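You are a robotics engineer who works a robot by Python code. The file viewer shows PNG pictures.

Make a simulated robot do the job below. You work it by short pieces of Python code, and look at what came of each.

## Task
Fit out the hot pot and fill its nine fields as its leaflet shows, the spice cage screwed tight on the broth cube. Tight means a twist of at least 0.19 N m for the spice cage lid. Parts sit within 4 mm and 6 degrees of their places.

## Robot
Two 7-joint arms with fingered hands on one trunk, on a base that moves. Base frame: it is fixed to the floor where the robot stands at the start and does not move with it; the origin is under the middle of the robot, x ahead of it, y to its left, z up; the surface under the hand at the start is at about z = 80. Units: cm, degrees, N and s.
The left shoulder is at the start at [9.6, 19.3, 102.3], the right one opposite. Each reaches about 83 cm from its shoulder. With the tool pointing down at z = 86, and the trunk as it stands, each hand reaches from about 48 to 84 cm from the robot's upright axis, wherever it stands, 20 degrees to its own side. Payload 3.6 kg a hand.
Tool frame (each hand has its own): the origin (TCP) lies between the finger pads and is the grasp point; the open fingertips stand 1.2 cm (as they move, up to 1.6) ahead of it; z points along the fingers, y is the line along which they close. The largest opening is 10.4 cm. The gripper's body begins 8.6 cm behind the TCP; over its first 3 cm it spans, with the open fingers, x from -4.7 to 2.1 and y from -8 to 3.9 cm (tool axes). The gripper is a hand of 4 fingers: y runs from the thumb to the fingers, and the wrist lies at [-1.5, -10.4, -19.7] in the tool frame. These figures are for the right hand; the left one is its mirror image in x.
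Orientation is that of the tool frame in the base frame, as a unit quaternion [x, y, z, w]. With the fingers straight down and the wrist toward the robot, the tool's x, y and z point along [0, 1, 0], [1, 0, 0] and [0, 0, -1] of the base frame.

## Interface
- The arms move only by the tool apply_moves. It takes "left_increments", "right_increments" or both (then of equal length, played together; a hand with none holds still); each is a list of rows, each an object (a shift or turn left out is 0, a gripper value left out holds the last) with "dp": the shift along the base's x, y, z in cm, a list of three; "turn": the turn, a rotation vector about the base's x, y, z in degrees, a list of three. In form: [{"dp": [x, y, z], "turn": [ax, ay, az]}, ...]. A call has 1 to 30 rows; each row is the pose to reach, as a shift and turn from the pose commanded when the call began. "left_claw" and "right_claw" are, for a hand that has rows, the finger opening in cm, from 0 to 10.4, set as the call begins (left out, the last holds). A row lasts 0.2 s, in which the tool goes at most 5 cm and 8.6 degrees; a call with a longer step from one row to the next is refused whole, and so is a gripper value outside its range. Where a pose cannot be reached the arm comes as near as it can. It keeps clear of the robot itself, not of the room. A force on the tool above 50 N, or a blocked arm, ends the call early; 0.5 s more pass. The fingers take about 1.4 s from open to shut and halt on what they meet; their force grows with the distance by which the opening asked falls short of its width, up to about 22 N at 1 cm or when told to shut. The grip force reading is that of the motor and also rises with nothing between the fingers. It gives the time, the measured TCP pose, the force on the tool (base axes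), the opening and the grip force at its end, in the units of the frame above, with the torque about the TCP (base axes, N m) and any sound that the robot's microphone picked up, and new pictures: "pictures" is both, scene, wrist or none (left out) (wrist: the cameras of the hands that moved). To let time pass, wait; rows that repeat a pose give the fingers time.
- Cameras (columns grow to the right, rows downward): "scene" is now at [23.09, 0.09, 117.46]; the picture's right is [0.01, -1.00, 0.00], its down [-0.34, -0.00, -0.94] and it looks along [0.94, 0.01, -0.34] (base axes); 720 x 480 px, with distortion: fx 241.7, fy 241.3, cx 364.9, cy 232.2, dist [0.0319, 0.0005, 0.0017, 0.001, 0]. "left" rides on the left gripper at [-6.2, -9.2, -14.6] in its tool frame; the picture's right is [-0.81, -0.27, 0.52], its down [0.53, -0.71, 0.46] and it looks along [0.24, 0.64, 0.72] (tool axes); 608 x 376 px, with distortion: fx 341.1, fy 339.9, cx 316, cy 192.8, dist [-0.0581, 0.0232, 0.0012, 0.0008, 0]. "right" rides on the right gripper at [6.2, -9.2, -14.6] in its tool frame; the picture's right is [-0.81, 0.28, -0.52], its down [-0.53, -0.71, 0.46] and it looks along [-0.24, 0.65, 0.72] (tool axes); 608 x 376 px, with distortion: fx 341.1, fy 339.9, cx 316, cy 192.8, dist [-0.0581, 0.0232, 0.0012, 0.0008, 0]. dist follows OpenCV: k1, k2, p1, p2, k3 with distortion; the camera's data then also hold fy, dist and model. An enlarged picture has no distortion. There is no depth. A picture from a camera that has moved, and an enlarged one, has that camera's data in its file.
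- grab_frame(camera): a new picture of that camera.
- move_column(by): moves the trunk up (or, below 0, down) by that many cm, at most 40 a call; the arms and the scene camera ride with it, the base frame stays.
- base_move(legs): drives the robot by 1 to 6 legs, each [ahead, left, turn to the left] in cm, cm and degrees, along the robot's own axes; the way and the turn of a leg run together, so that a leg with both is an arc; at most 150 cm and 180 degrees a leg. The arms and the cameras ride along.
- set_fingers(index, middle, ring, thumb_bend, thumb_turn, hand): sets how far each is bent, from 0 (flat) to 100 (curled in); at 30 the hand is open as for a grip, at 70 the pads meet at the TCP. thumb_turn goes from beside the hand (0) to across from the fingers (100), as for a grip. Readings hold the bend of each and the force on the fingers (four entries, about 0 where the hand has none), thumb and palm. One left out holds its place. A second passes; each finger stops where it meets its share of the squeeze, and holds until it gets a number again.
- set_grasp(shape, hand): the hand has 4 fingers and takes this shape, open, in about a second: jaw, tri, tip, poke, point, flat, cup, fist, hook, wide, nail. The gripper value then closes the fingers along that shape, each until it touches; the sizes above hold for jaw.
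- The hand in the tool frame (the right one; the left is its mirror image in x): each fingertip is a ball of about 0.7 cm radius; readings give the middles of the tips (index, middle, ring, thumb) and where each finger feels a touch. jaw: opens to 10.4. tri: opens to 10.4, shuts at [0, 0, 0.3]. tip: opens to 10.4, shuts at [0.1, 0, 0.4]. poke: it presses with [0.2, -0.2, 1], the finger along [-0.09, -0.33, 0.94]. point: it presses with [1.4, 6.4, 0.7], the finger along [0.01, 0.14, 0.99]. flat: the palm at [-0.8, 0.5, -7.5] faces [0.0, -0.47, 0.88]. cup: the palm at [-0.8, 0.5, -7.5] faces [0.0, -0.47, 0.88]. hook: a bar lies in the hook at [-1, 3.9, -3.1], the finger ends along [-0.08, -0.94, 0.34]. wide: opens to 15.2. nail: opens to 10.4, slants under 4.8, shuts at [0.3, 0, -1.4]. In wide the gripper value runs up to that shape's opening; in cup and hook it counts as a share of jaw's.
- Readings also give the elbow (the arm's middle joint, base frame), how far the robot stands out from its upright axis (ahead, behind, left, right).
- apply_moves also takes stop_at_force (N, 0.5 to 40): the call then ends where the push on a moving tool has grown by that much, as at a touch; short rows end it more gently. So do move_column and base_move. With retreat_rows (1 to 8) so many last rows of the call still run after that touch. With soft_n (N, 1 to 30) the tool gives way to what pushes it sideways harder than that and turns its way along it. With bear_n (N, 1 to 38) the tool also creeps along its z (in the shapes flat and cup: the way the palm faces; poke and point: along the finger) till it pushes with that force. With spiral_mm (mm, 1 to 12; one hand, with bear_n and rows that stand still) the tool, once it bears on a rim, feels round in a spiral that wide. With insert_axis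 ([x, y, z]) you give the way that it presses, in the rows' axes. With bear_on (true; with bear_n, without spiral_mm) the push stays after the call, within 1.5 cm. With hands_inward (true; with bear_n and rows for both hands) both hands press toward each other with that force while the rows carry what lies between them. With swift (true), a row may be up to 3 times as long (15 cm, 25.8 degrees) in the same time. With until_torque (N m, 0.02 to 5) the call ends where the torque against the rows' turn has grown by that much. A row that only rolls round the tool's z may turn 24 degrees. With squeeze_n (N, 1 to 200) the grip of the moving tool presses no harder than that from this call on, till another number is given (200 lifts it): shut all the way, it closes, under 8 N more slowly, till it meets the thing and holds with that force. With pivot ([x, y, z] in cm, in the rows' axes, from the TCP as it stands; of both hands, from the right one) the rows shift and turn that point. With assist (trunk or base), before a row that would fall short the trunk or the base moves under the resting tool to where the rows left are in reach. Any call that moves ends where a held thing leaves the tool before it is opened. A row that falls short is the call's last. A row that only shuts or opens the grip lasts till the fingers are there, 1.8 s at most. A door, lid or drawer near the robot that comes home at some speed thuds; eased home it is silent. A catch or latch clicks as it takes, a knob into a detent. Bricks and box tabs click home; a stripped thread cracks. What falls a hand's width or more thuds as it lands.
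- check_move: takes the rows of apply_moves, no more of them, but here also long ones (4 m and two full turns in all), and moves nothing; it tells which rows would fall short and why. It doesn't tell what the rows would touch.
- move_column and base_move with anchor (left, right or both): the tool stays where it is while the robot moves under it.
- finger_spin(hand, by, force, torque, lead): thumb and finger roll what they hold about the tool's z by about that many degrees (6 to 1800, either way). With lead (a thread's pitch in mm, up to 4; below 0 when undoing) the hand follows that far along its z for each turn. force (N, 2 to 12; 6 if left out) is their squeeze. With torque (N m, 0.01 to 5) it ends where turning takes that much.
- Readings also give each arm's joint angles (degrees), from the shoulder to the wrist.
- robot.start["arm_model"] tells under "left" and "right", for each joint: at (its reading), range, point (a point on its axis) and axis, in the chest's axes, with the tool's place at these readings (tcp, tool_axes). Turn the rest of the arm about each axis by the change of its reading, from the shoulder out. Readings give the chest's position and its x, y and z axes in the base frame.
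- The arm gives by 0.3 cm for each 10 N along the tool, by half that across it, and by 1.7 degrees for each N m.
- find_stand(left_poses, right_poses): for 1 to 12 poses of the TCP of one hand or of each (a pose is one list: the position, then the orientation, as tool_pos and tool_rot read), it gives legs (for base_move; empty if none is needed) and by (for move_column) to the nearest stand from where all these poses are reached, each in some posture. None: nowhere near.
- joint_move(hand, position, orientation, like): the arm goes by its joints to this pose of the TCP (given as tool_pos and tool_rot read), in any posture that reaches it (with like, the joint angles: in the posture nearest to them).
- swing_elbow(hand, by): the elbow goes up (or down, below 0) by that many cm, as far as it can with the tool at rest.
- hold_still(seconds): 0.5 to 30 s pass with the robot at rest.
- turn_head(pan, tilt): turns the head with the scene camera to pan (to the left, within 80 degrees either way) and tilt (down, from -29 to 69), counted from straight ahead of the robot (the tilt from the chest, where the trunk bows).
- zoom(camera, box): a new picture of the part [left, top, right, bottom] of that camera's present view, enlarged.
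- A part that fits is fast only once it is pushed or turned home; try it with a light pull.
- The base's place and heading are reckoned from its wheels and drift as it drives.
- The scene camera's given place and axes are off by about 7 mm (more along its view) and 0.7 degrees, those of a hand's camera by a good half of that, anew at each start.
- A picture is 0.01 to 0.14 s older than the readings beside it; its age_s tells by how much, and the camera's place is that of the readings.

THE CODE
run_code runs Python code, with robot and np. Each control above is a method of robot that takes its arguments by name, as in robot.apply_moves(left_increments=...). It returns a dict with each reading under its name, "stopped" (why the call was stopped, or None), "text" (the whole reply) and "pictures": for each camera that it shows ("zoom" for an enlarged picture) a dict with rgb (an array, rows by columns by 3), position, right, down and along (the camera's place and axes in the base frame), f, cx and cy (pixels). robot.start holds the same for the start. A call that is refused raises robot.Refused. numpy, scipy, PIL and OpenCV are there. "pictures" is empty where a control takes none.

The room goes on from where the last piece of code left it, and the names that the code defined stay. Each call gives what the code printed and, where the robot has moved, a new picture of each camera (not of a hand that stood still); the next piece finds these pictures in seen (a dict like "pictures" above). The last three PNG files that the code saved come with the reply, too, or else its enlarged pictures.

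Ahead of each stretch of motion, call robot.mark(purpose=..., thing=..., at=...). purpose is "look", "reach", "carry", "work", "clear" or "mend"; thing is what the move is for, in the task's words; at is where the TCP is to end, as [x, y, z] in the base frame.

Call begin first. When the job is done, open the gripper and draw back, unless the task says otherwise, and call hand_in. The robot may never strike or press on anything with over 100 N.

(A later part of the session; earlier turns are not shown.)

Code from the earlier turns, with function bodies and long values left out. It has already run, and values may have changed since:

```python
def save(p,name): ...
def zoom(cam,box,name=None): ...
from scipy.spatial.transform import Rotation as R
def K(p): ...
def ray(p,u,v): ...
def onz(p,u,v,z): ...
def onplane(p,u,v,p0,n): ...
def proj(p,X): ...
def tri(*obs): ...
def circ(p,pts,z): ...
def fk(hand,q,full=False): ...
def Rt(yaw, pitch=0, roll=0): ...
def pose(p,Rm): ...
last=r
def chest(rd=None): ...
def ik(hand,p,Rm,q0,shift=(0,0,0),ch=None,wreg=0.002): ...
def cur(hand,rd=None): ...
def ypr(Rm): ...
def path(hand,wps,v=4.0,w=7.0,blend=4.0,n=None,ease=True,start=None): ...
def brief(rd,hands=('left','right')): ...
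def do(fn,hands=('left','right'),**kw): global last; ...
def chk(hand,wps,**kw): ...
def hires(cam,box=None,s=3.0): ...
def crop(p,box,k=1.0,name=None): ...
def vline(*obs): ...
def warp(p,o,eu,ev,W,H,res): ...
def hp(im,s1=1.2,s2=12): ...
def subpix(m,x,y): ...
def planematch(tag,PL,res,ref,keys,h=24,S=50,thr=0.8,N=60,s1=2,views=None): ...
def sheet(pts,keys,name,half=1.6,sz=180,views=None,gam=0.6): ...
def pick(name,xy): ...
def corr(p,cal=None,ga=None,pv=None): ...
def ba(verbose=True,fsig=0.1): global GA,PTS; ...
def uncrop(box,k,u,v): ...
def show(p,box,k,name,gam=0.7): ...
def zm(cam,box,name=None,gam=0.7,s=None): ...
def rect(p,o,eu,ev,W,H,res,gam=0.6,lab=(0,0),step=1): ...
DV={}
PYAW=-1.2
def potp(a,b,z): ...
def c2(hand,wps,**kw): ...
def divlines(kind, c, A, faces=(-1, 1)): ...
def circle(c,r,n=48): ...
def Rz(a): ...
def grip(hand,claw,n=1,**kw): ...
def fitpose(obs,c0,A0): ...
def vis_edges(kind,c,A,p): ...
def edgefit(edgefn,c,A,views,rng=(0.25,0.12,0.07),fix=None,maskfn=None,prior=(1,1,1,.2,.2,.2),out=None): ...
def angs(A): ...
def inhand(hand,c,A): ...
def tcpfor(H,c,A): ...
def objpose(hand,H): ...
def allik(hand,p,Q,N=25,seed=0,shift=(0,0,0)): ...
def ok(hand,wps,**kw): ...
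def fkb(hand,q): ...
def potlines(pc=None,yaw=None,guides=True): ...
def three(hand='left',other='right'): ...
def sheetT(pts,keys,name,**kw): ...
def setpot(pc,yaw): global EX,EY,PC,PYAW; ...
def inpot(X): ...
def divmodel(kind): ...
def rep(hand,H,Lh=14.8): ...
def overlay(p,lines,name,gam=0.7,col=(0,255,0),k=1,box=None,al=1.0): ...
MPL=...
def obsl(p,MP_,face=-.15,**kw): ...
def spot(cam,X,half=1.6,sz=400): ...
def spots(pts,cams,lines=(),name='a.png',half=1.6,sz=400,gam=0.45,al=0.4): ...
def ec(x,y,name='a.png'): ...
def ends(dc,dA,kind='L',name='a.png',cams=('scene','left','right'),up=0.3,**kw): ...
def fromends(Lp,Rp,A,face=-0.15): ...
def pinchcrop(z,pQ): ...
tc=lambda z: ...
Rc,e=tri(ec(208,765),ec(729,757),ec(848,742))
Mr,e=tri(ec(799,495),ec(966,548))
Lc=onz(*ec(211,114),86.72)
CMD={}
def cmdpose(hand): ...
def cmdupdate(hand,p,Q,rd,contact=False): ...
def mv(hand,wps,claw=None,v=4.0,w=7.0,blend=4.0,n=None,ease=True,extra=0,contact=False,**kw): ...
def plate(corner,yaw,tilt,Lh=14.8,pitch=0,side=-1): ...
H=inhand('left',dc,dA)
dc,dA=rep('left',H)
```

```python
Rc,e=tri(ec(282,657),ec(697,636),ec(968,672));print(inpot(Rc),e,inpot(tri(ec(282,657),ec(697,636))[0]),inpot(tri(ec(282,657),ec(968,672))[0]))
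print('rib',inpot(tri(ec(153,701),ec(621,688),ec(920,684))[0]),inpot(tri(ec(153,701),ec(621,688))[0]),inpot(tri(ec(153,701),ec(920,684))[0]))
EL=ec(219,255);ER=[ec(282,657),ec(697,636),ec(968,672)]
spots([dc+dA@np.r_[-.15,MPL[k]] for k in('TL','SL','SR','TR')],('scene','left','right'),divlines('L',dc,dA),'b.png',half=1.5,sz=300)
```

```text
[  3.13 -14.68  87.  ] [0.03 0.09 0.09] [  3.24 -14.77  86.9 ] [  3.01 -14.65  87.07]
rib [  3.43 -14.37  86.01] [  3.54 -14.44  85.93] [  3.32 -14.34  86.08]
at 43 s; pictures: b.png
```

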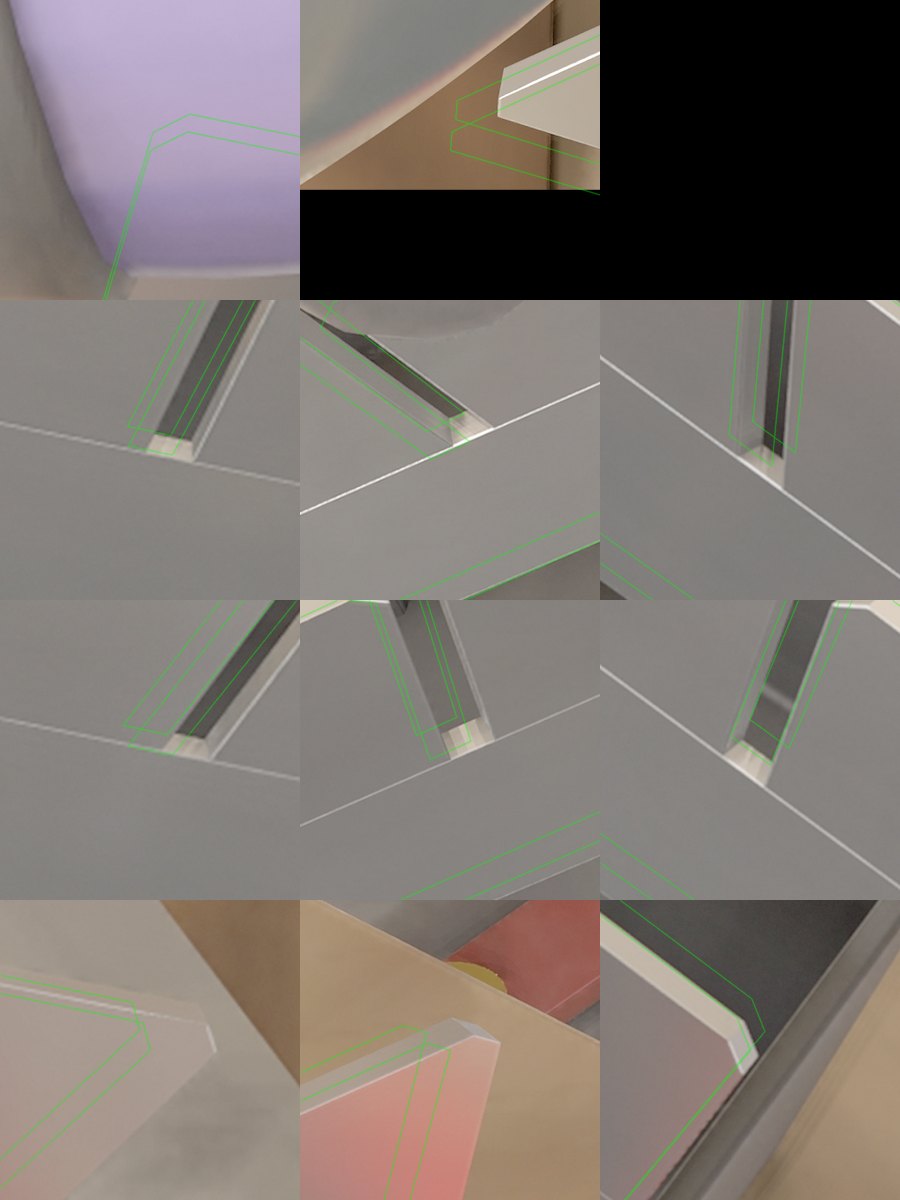

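```python
def eo(MP_,name,**kw):
    out=[]
    for k,v in kw.items():
        for xy in v:
            p,u,w=ec(*xy,name);out.append((p,(-.15,*MP_[k]),np.array([u,w],float)))
    return out
ob=eo(MPL,'b.png',TL=[(498,117)],SL=[(168,458),(473,438),(762,475)],SR=[(186,757),(473,750),(745,772)],TR=[(217,1050),(500,1044),(742,1074)])+eo(MPL,'a.png',BL=[(219,255)],BR=[(282,657),(697,636),(968,672)])
dc,dA=fitpose(ob,dc,dA);H=inhand('left',dc,dA);rep('left',H)
print(np.round([np.linalg.norm(proj(p,dc+dA@np.array(m))[0]-uv)/p['f']*1000 for p,m,uv in ob],1))
```

```text
res 4.2
part: mid [ 3.94 -0.02 87.77] ang [-3.02  0.93  3.8 ] ends [ 4.42 14.74 88.75] [  3.46 -14.78  86.79]
[0.1 1.1 0.9 3.6 1.4 0.9 3.5 2.4 1.7 3.6 0.7 2.4 0.4 4.2]
at 43 s; pictures: none, as the robot has not moved
```

```python
dc,dA=fromends(potp(4.22,14.8,88.85),potp(3.13,-14.70,86.97),dA);H=inhand('left',dc,dA);rep('left',H)
mv('left',[tcpfor(H,*plate(potp(4,-14.5,86.9),PYAW,6)),tcpfor(H,*plate(potp(4,-14.5,86.45),PYAW,6))],v=0.2,w=0.8,blend=0.1,extra=1)
dc,dA=rep('left',H);print(last['left_fingertips'])
ends(dc,dA)
```

```text
part: mid [ 3.82  0.04 87.91] ang [-3.27  0.95  3.64] ends [ 4.37 14.8  88.85] [  3.28 -14.72  86.97]
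t 45.0 stopped: None
left [ 69.72 -18.54  95.84] ypr [-0.31 -5.12 -3.96] F [-0.1, -0.5, -1.4] T [0.02, -0.02, 0.02] gap 0.0 grip 8.9 ff [4.1, 2.4, 0.0, 0.1, 6.4, 0.0] q [115.  -1. -78.  88.  41. -94.  83.] elb [53.98, 12.35, 108.83]
  > left_touch: [[-0.61, 0.09, 0.27], [1.11, 0.09, 0.31], -, [-0.01, -0.19, 0.21]]
  > left joints allow a turn about the tool's z of: [130.0, -50.0]
  err [0.04 0.   0.  ] [-0.14 -0.03  0.13]
part: mid [ 4.04  0.2  88.  ] ang [-1.08 -0.04  5.86] ends [ 4.01 14.92 89.51] [  4.08 -14.52  86.49]
[[-0.59, 0.64, 0.42], [1.07, 0.66, 0.33], [2.74, 0.01, -0.11], [0.0, -0.77, 0.36]]
at 45 s; pictures: scene, a.png
```

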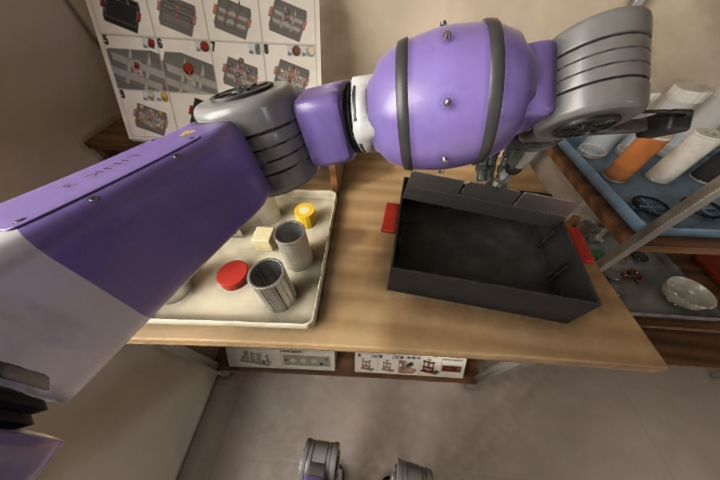

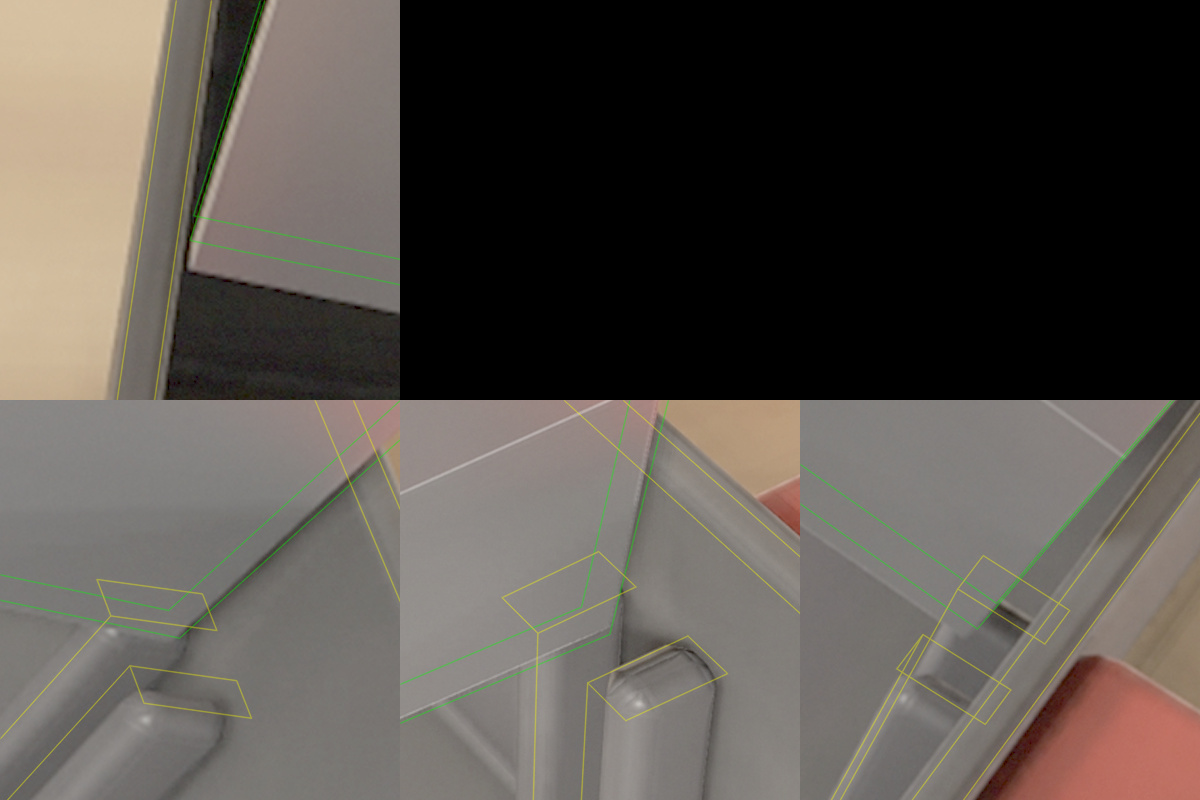

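```python
def rel(corner,rib,nom):
    out=[]
    for i,j in((0,1),(0,2)):
        if j<len(corner): out.append(inpot(tri(ec(*corner[i]),ec(*corner[j]))[0])-inpot(tri(ec(*rib[i]),ec(*rib[j]))[0])+nom)
    print(out);return np.mean(out,0)
rc=rel([(168,640),(603,632),(953,637)],[(146,720),(637,705),(905,699)],np.array([3.41,-14.37,86.02]))
print(inpot(onz(*ec(189,270),89.45)))
```

```text
[array([  3.88, -14.42,  86.48]), array([  3.86, -14.4 ,  86.48])]
[ 3.57 14.89 89.45]
at 45 s; pictures: none, as the robot has not moved
```

```python
dc,dA=fromends(potp(3.62,15.0,89.5),potp(rc[0],rc[1]-0.02,rc[2]),dA);H=inhand('left',dc,dA);rep('left',H)
robot.mark(purpose='carry',thing='first long divider',at=list(tcpfor(H,potp(4,0,80.6),Rz(PYAW))[0]))
mv('left',[tcpfor(H,*plate(potp(4,-14.5,85.65),PYAW+0.5,5.7))],v=0.2,w=0.8,blend=0.1,extra=1)
dc,dA=rep('left',H);print(last['left_fingertips'])
ends(dc,dA)
```

```text
part: mid [ 3.89  0.29 87.99] ang [-0.73 -0.07  5.86] ends [ 3.77 15.01 89.5 ] [  4.02 -14.44  86.48]
t 46.7 stopped: None
left [ 69.74 -18.5   95.03] ypr [-0.31 -5.12 -3.96] F [0.3, 0.0, -0.4] T [0.02, 0.03, 0.03] gap 0.0 grip 9.6 ff [4.0, 2.5, 0.0, 0.0, 6.5, 0.0] q [114.  -1. -78.  88.  40. -94.  83.] elb [53.51, 12.28, 108.22]
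  > left_touch: [[-0.54, 0.09, 0.25], [1.08, 0.07, 0.29], -, [0.09, -0.18, 0.29]]
  > left joints allow a turn about the tool's z of: [130.0, -50.0]
  err [0.03 0.08 0.06] [ 0.16 -0.07 -0.02]
part: mid [ 3.91  0.33 87.18] ang [-0.73 -0.07  5.86] ends [ 3.79 15.05 88.69] [  4.04 -14.4   85.67]
[[-0.59, 0.64, 0.42], [1.07, 0.66, 0.33], [2.74, 0.01, -0.11], [0.0, -0.77, 0.36]]
at 47 s; pictures: scene, left, a.png
```

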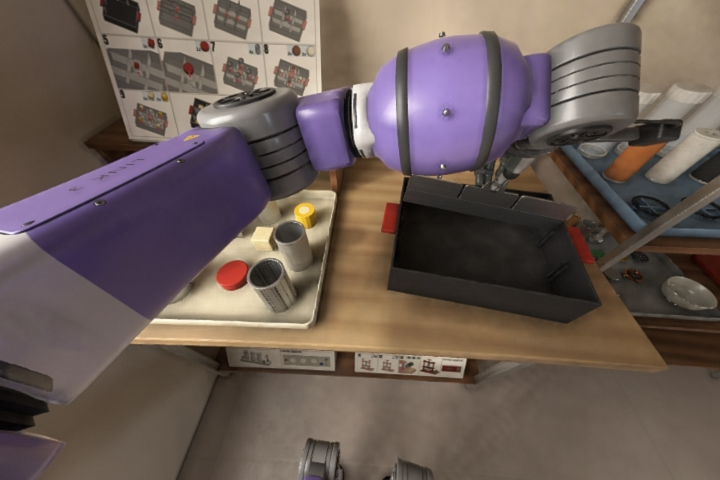

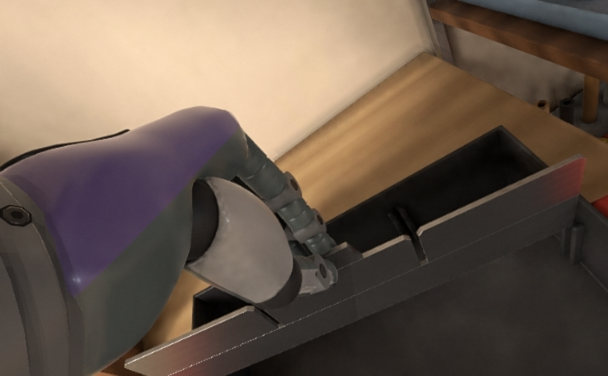

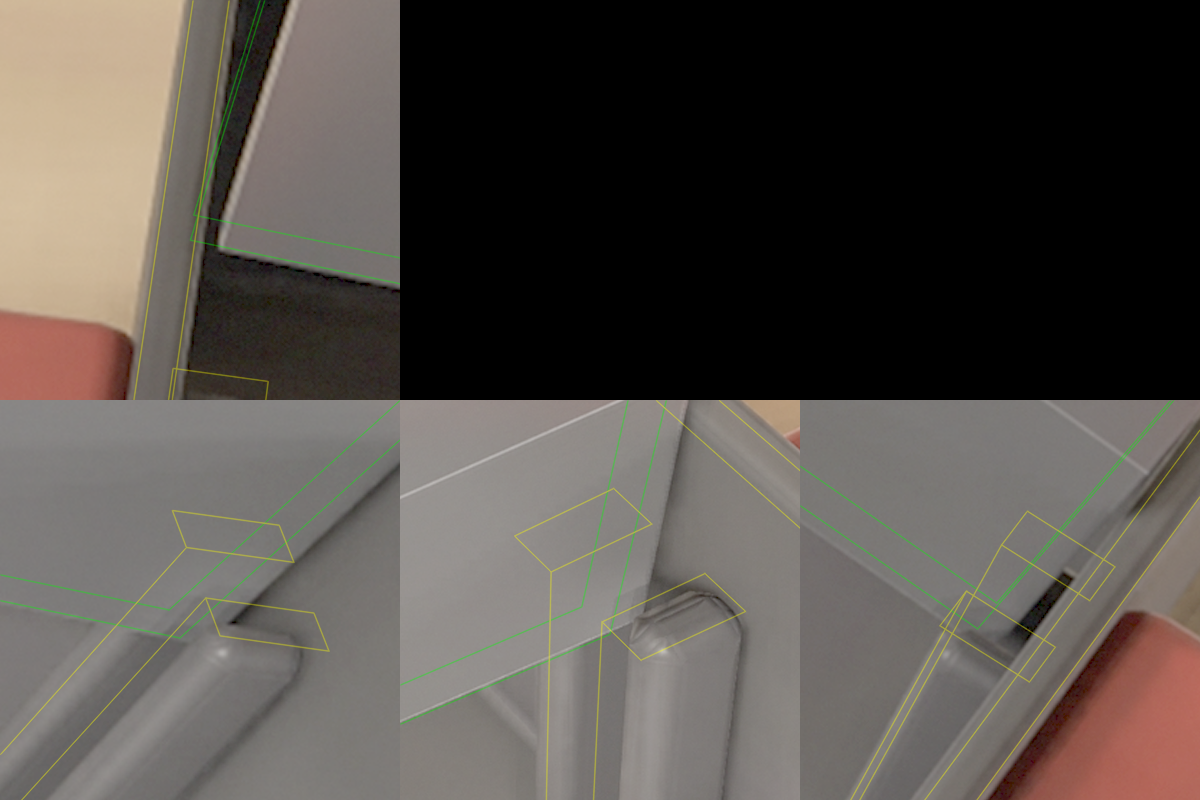

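```python
Lc=onz(*ec(218,248),88.68);print(inpot(Lc))
li=inpot(Lc)
dc,dA=fromends(Lc,potp(3.86,li[1]-29.45,85.67),dA);H=inhand('left',dc,dA);rep('left',H)
mv('left',[tcpfor(H,*plate(potp(4,-14.72,85.65),PYAW,4.3)),tcpfor(H,*plate(potp(4,-14.8,85.65),PYAW,1.7))],v=0.2,w=0.8,blend=0.1,extra=1)
dc,dA=rep('left',H);print(last['left_fingertips'])
ends(dc,dA)
```

```text
[ 3.6  14.82 88.68]
part: mid [ 3.88  0.1  87.18] ang [-0.71 -0.07  5.84] ends [ 3.75 14.82 88.68] [  4.01 -14.63  85.67]
t 48.7 stopped: None
left [ 69.81 -18.18  93.95] ypr [-0.3  -4.98 -8.02] F [0.2, -1.0, -1.1] T [-0.04, 0.0, 0.0] gap 0.0 grip 8.9 ff [3.8, 2.7, 0.0, 0.0, 6.6, 0.0] q [112.   2. -78.  91.  39. -90.  85.] elb [53.62, 14.38, 106.68]
  > left_touch: [[-0.53, 0.12, 0.34], [1.06, 0.09, 0.29], -, [-0.01, -0.14, 0.29]]
  > left joints allow a turn about the tool's z of: [140.0, -70.0]
  err [-0.06 -0.14 -0.02] [0.09 0.03 0.15]
part: mid [ 3.93 -0.14 86.07] ang [-1.06  0.03  1.79] ends [ 3.9  14.66 86.53] [  3.97 -14.93  85.61]
[[-0.59, 0.64, 0.42], [1.07, 0.66, 0.33], [2.74, 0.01, -0.11], [0.0, -0.77, 0.36]]
at 49 s; pictures: scene, left, a.png
```

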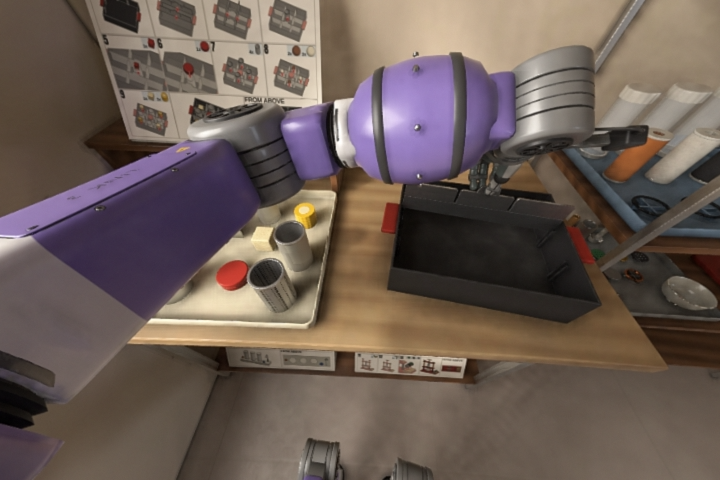

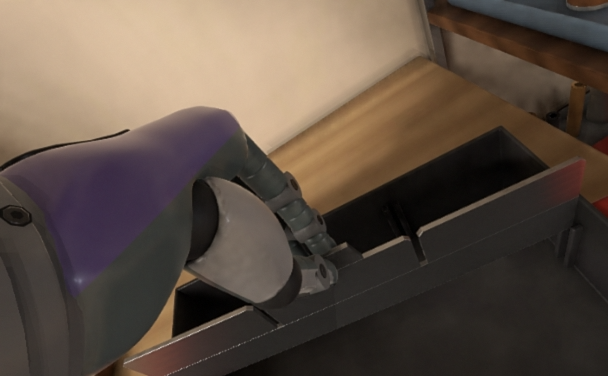

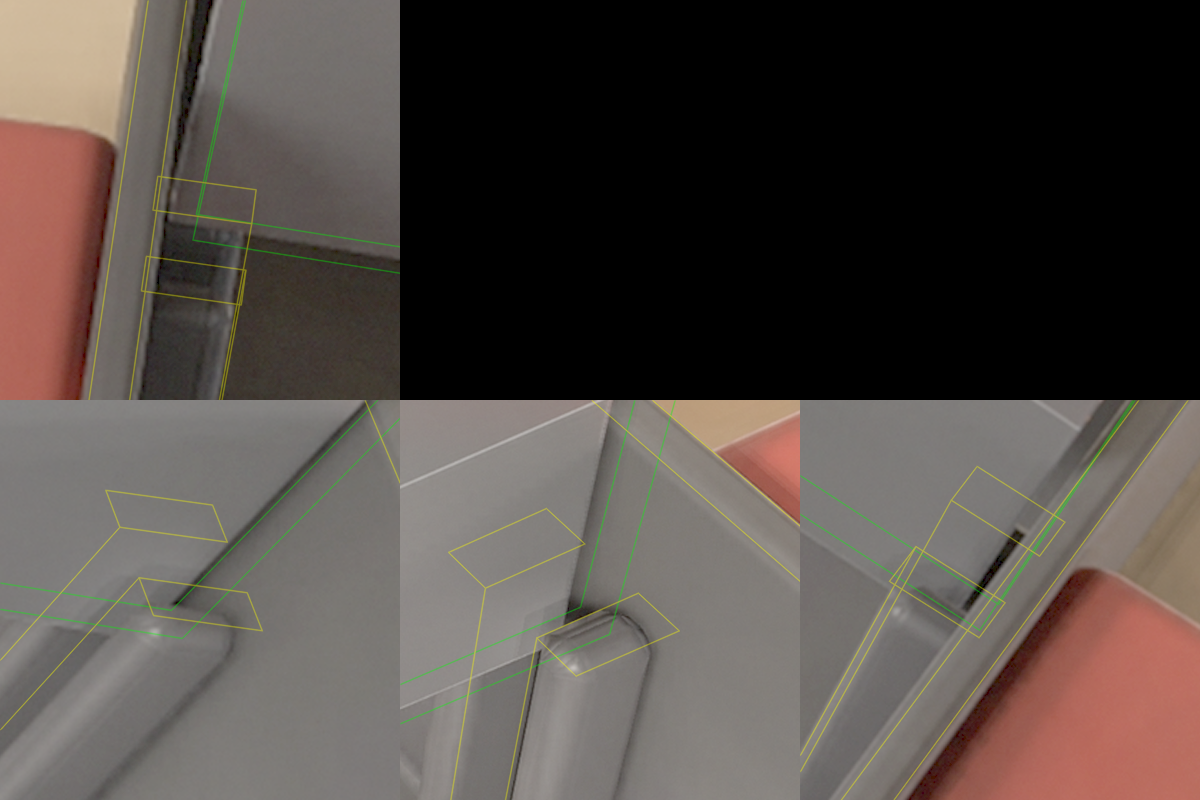

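```python
def inhand(hand,c,A):
    p,Q=cmdpose(hand);return Q.T@(c-p),Q.T@A
def objpose(hand,H):
    p,Q=cmdpose(hand);return p+Q@H[0],Q@H[1]
dc,dA=fromends(potp(3.87,14.86,86.55),potp(3.86,-14.72,85.63),dA);H=inhand('left',dc,dA);rep('left',H)
mv('left',[tcpfor(H,*plate(potp(4,-14.8,85.6),PYAW,0.3)),tcpfor(H,*plate(potp(4,-14.8,85.0),PYAW,0))],v=0.25,w=0.6,blend=0.1,extra=1)
dc,dA=rep('left',H);print(last['left_fingertips'])
ends(dc,dA,up=1.2)
```

```text
part: mid [ 4.01  0.07 86.09] ang [-1.23  0.04  1.78] ends [ 4.02 14.86 86.55] [  4.01 -14.72  85.63]
t 50.8 stopped: None
left [ 69.91 -18.01  92.9 ] ypr [-0.23 -4.98 -9.65] F [-0.9, -0.2, -1.1] T [-0.04, 0.0, 0.0] gap 0.0 grip 8.9 ff [3.8, 2.8, 0.0, 0.1, 6.5, 0.0] q [111.   4. -79.  93.  38. -88.  87.] elb [53.68, 14.93, 106.04]
  > left_touch: [[-0.58, 0.12, 0.33], [1.05, 0.11, 0.29], -, [-0.03, -0.21, 0.31]]
  > left joints allow a turn about the tool's z of: [140.0, -70.0]
  err [ 0.06 -0.12  0.02] [0.23 0.02 0.03]
part: mid [ 4.01 -0.02 85.  ] ang [-1.2   0.01  0.05] ends [ 4.01 14.78 85.02] [  4.01 -14.82  84.99]
[[-0.59, 0.64, 0.42], [1.07, 0.66, 0.33], [2.74, 0.01, -0.11], [0.0, -0.77, 0.36]]
at 51 s; pictures: scene, left, a.png
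```

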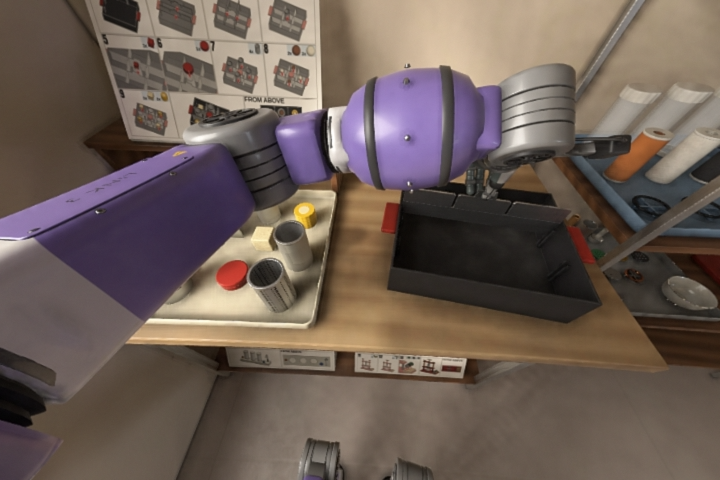

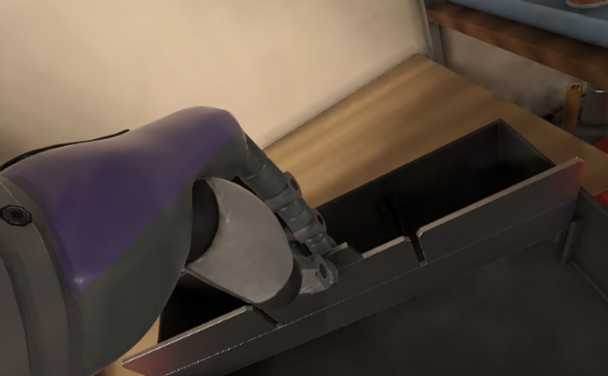

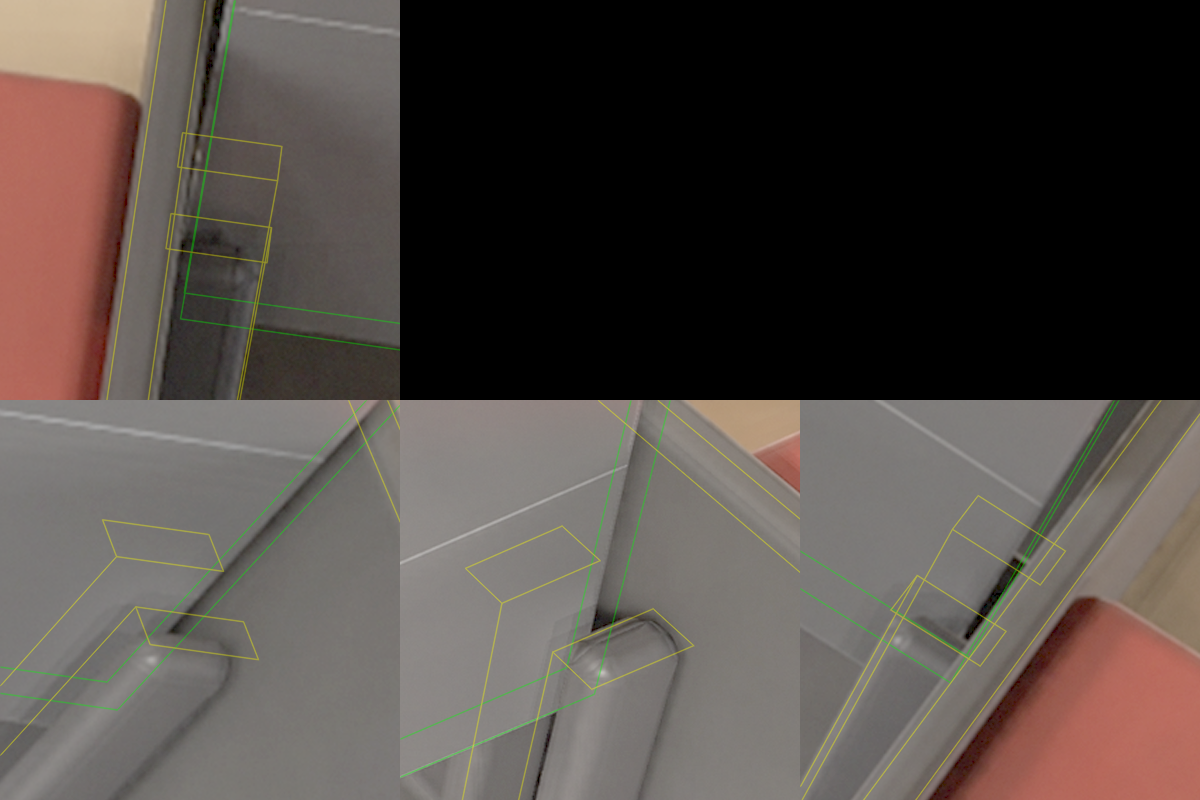

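```python
mv('left',[tcpfor(H,potp(4,-0.04,80.45),Rz(PYAW))],v=0.5,stop_at_force=3.5,contact=True)
dc,dA=rep('left',H);print(last['left_fingertips'])
zs=zm('scene',[380,160,610,330],s=5);overlay(zs,divlines('L',dc,dA,(-1,)),'a.png',gam=0.5,al=0.4);
```

```text
t 53.9 stopped: stopped in row 12 (left hand): the force on the tool changed by as much as was asked; the commanded pose now lies on the row's line, as far along as the tool got
left [ 69.76 -17.97  88.49] ypr [-0.23 -4.98 -9.65] F [-0.4, -0.3, -0.3] T [0.0, 0.02, -0.01] gap 0.0 grip 9.4 ff [3.8, 3.3, 0.0, 0.0, 7.5, 0.1] q [106.   4. -82.  92.  33. -85.  88.] elb [53.26, 15.45, 103.76]
  > left_touch: [[-0.55, 0.14, 0.3], [1.14, 0.13, 0.27], -, [0.01, -0.19, 0.26]]
  > left joints allow a turn about the tool's z of: [140.0, -70.0]
  > stopped in row 12 (left hand): the force on the tool changed by as much as was asked; the commanded pose now lies on the row's line, as far along as the tool got
  err [-0.08 -0.04  0.16] [0.23 0.02 0.03]
part: mid [ 3.91 -0.05 80.61] ang [-1.18  0.03  0.23] ends [ 3.9  14.75 80.67] [  3.92 -14.85  80.55]
[[-0.59, 0.64, 0.42], [1.27, 0.58, 0.41], [2.74, 0.01, -0.11], [0.0, -0.77, 0.36]]
at 54 s; pictures: scene, left, a.png
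```

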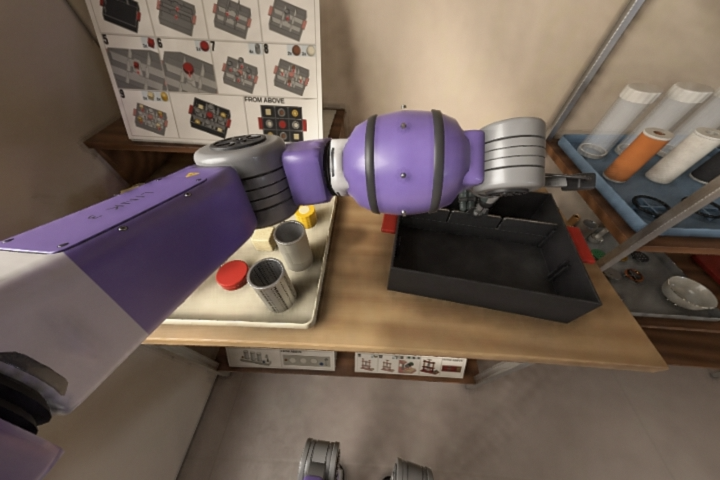

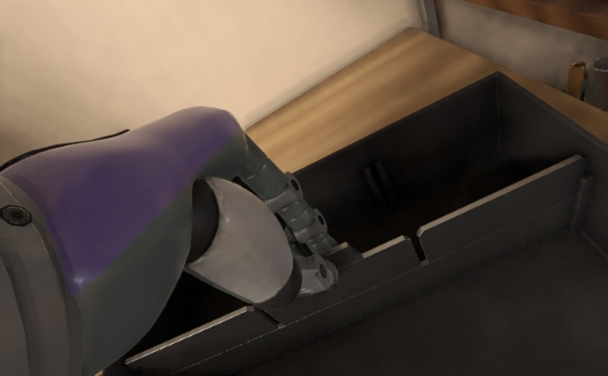

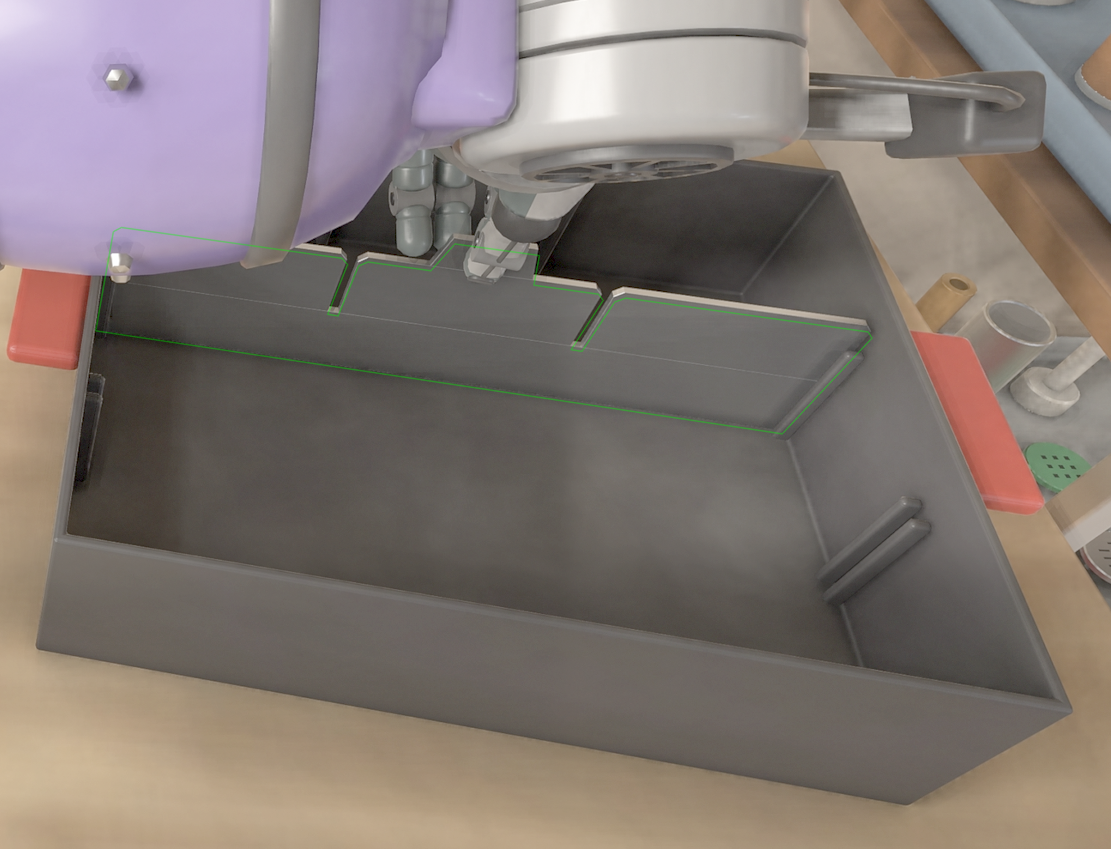

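```python
robot.mark(purpose='clear',thing='first long divider',at=list(cur('left')[0]+[0,0,4]))
p,Q=cmdpose('left')
grip('left',1.2)
c=DV['L2'][0];roll=-5
w_=[(p+[0,0,6],None),([66,15,96],Rt(3,0,roll)),([c[0],c[1],96],Rt(6.7,0,roll)),([c[0],c[1],91.5],None)]
if ok('left',w_)=='OK':
    robot.mark(purpose='reach',thing='second long divider',at=[c[0],c[1],88.4])
    mv('left',w_,claw=0.7,blend=6);print(last['left_fingertips'])
    zl=zm('left',[100,100,608,376],s=3)
    LN=divlines('L',[c[0],c[1],80.47],Rz(6.72),(-1,))+divlines('S',[*DV['S1'][0][:2],80.47],Rz(7.5),(-1,))+divlines('S',[*DV['S2'][0][:2],80.47],Rz(7.1),(-1,))
    overlay(zl,LN,'a.png',al=0.6)
    zs=zm('scene',[60,130,260,270],s=6);overlay(zs,LN,'b.png',al=0.6)
```

```text
t 55.7 stopped: None
left [ 69.76 -17.98  88.48] ypr [-0.23 -4.98 -9.65] F [0.5, -0.5, -0.2] T [0.01, 0.02, 0.03] gap 1.13 grip 0.2 ff [0.1, 0.1, 0.0, 0.0, 0.0, 0.0] q [106.   4. -82.  92.  33. -85.  88.] elb [53.1, 15.22, 103.41]
  > left_mean force: [0.02, -0.02, 0.18]
  > right_mean force: [0.02, 0.11, 0.2]
  > left joints allow a turn about the tool's z of: [140.0, -70.0]
t 60.3 stopped: None
left [58.87 44.49 91.66] ypr [ 6.42 -0.2  -5.21] F [1.0, 0.5, -0.9] T [0.02, 0.0, -0.02] gap 0.54 grip 0.1 ff [0.1, 0.0, 0.0, 0.1, 0.1, 0.1] q [ 96. 103. -70. 109.  88. -46.  17.] elb [19.15, 47.45, 114.47]
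  > left joints allow a turn about the tool's z of: [170.0, -160.0]
  err [ 0.11 -0.05  0.16] [-0.18 -0.22 -0.28]
[[-0.55, 0.95, 0.38], [1.09, 1.0, 0.36], [2.72, 1.09, -0.03], [-0.03, -1.13, 0.24]]
at 60 s; pictures: scene, left, a.png, b.png
```

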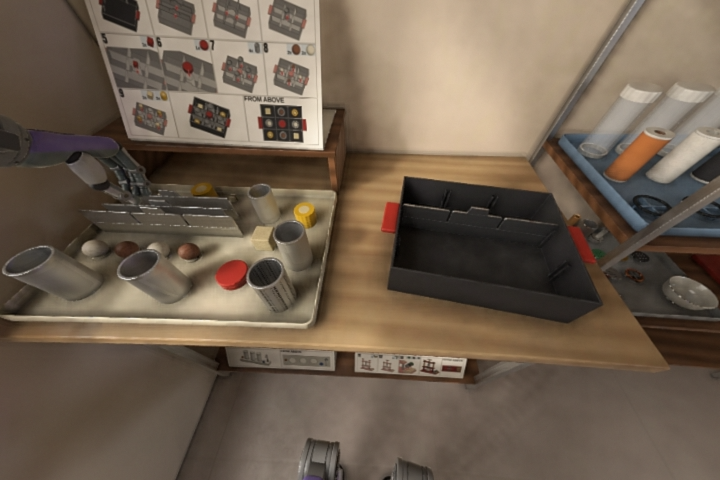

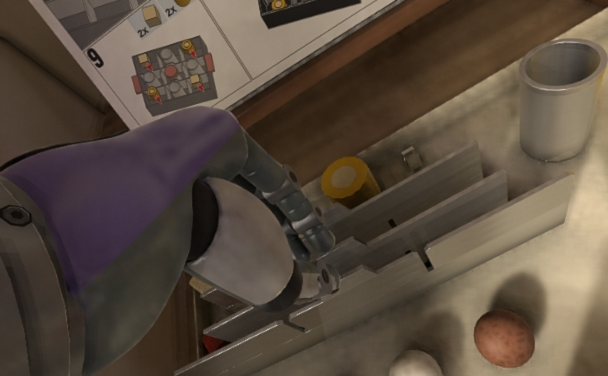

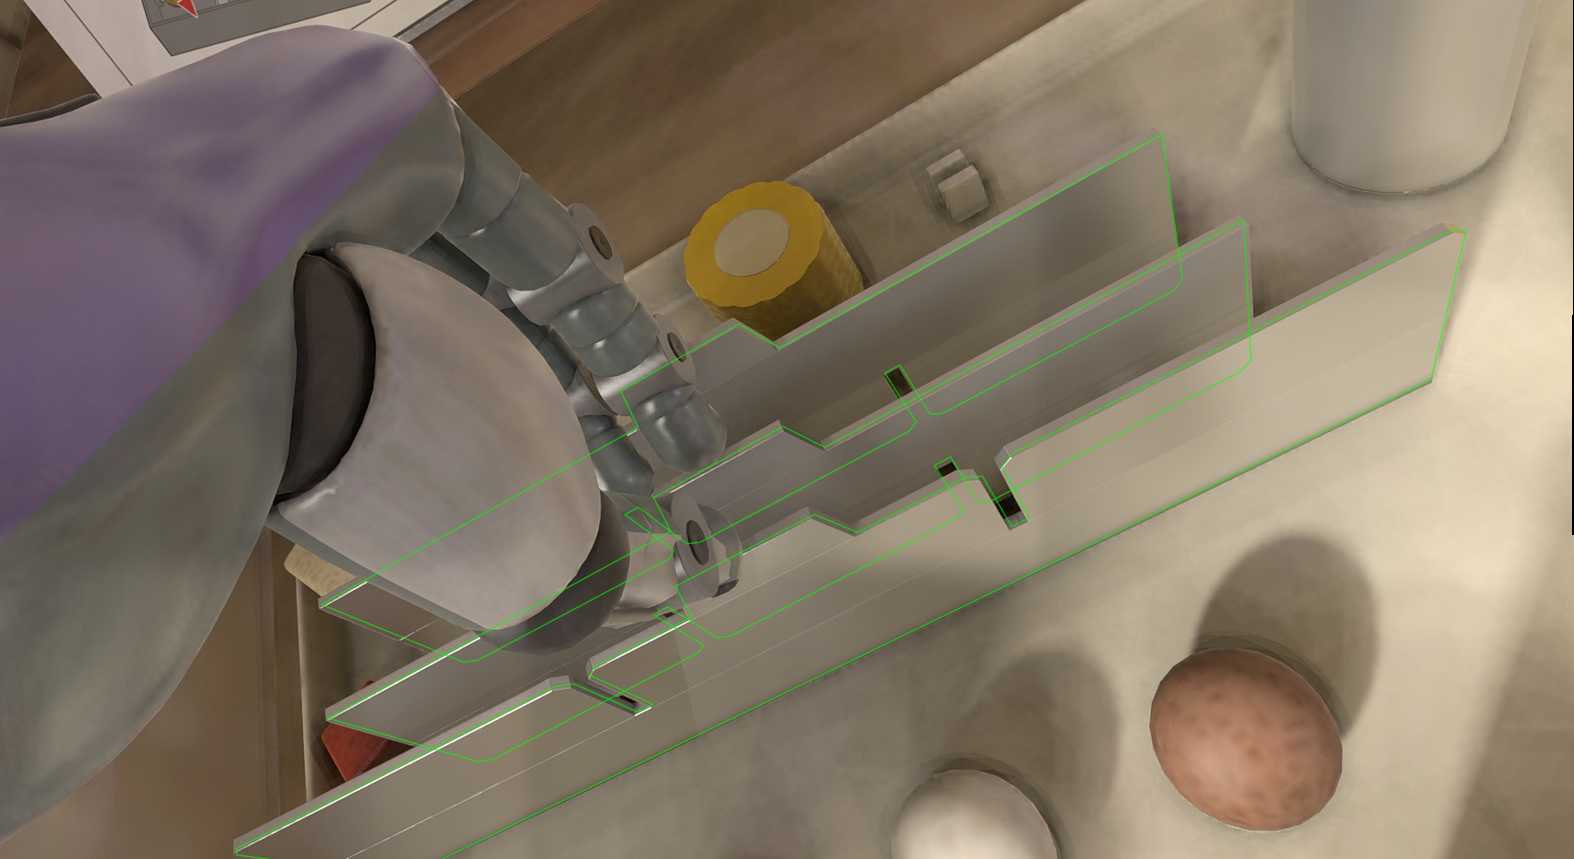

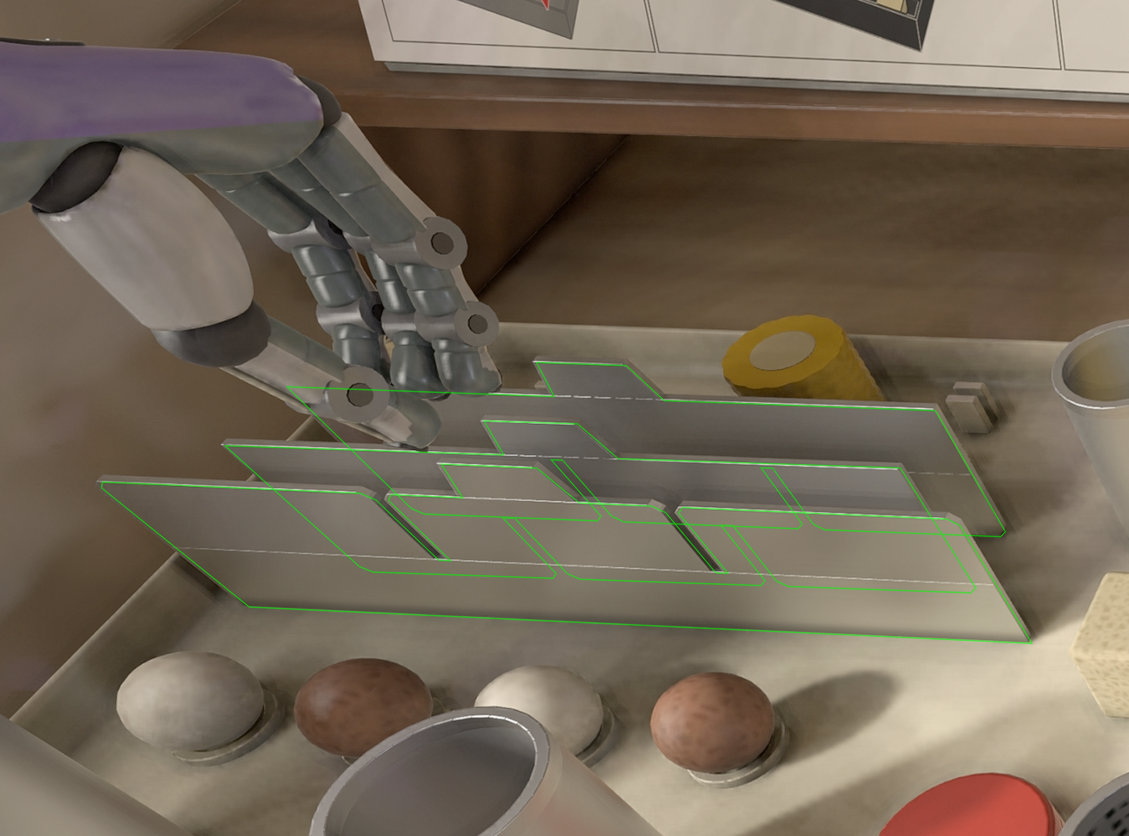

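```python
n_=Rz(6.7)[:,0];u_=Rz(6.7)[:,1]
g=np.array([c[0],c[1],88.35])+0.03*n_-0.1*u_
robot.mark(purpose='reach',thing='second long divider',at=list(g))
mv('left',[(g+[0,0,2],Rt(6.7,0,roll)),(g,None)],v=0.8,blend=0.5,stop_at_force=4)
grip('left',0,2,squeeze_n=9);print(last['left_fingertips'])
ff=last['left_finger forces']
if ff[0]+ff[1]>3 and ff[4]>3:
    robot.mark(purpose='carry',thing='second long divider',at=list(potp(-4,0,88.5)))
    H=inhand('left',np.array([c[0],c[1],80.47]),Rz(6.7))
    mv('left',[(g+[-0.3,0,3],None),(g+[-0.8,0,11.5],None)],v=1.8);print(last['left_fingertips'])
    dc,dA=objpose('left',H)
    zl=zm('left',[100,120,608,376],s=3);zs=zm('scene',[40,100,260,240],s=6)
    overlay(zl,divlines('L',dc,dA,(-1,)),'a.png',al=0.5);overlay(zs,divlines('L',dc,dA,(-1,)),'b.png',al=0.5)
```

```text
t 62.4 stopped: stopped in row 7 (left hand): the force on the tool changed by as much as was asked; the commanded pose now lies on the row's line, as far along as the tool got
left [58.75 44.37 88.93] ypr [ 7.15 -0.16 -5.21] F [-1.3, 0.1, 1.6] T [0.02, -0.05, 0.02] gap 0.53 grip 0.1 ff [0.0, 2.1, 0.0, 0.1, 0.1, 0.0] q [ 94. 103. -73. 109.  85. -41.  20.] elb [19.63, 47.11, 114.24]
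  > left_touch: [-, [1.12, 2.26, 0.23], -, -]
  > left joints allow a turn about the tool's z of: [170.0, -160.0]
  > stopped in row 7 (left hand): the force on the tool changed by as much as was asked; the commanded pose now lies on the row's line, as far along as the tool got
  err [-0.05 -0.07  0.58] [-0.19 -0.19  0.45]
t 63.6 stopped: None
left [58.79 44.37 88.94] ypr [ 7.15 -0.16 -5.21] F [-0.2, -1.0, 1.0] T [0.01, -0.04, 0.01] gap 0.0 grip 8.2 ff [4.9, 4.6, 0.0, 0.0, 8.5, 0.0] q [ 94. 103. -73. 109.  85. -41.  20.] elb [19.63, 47.11, 114.24]
  > left_mean force: [-0.9, -0.29, 1.4]
  > left_touch: [[-0.64, 0.36, 0.5], [1.09, 0.67, 0.32], -, [0.02, -0.03, 0.36]]
  > right_mean force: [-0.13, -0.13, 0.18]
  > left joints allow a turn about the tool's z of: [170.0, -160.0]
[[-0.73, 0.64, 0.37], [1.11, 0.82, 0.42], [2.78, 0.23, -0.07], [-0.03, -0.55, 0.29]]
t 65.8 stopped: None
left [58.1  44.55 99.97] ypr [ 7.14 -0.   -5.2 ] F [0.3, -1.0, -1.6] T [-0.02, -0.03, -0.02] gap 0.0 grip 8.9 ff [4.3, 3.0, 0.0, 0.0, 7.4, 0.0] q [ 98. 104. -57. 108.  94. -61.  16.] elb [18.75, 47.17, 114.83]
  > left_touch: [[-0.68, 0.32, 0.48], [1.16, 0.16, 0.41], -, [-0.03, -0.11, 0.4]]
  > left joints allow a turn about the tool's z of: [100.0, -70.0]
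  err [0.1  0.11 0.12] [-0.01  0.16 -0.01]
[[-0.73, 0.64, 0.37], [1.15, 0.67, 0.43], [2.78, 0.23, -0.07], [-0.08, -0.58, 0.27]]
at 66 s; pictures: scene, left, a.png, b.png
```

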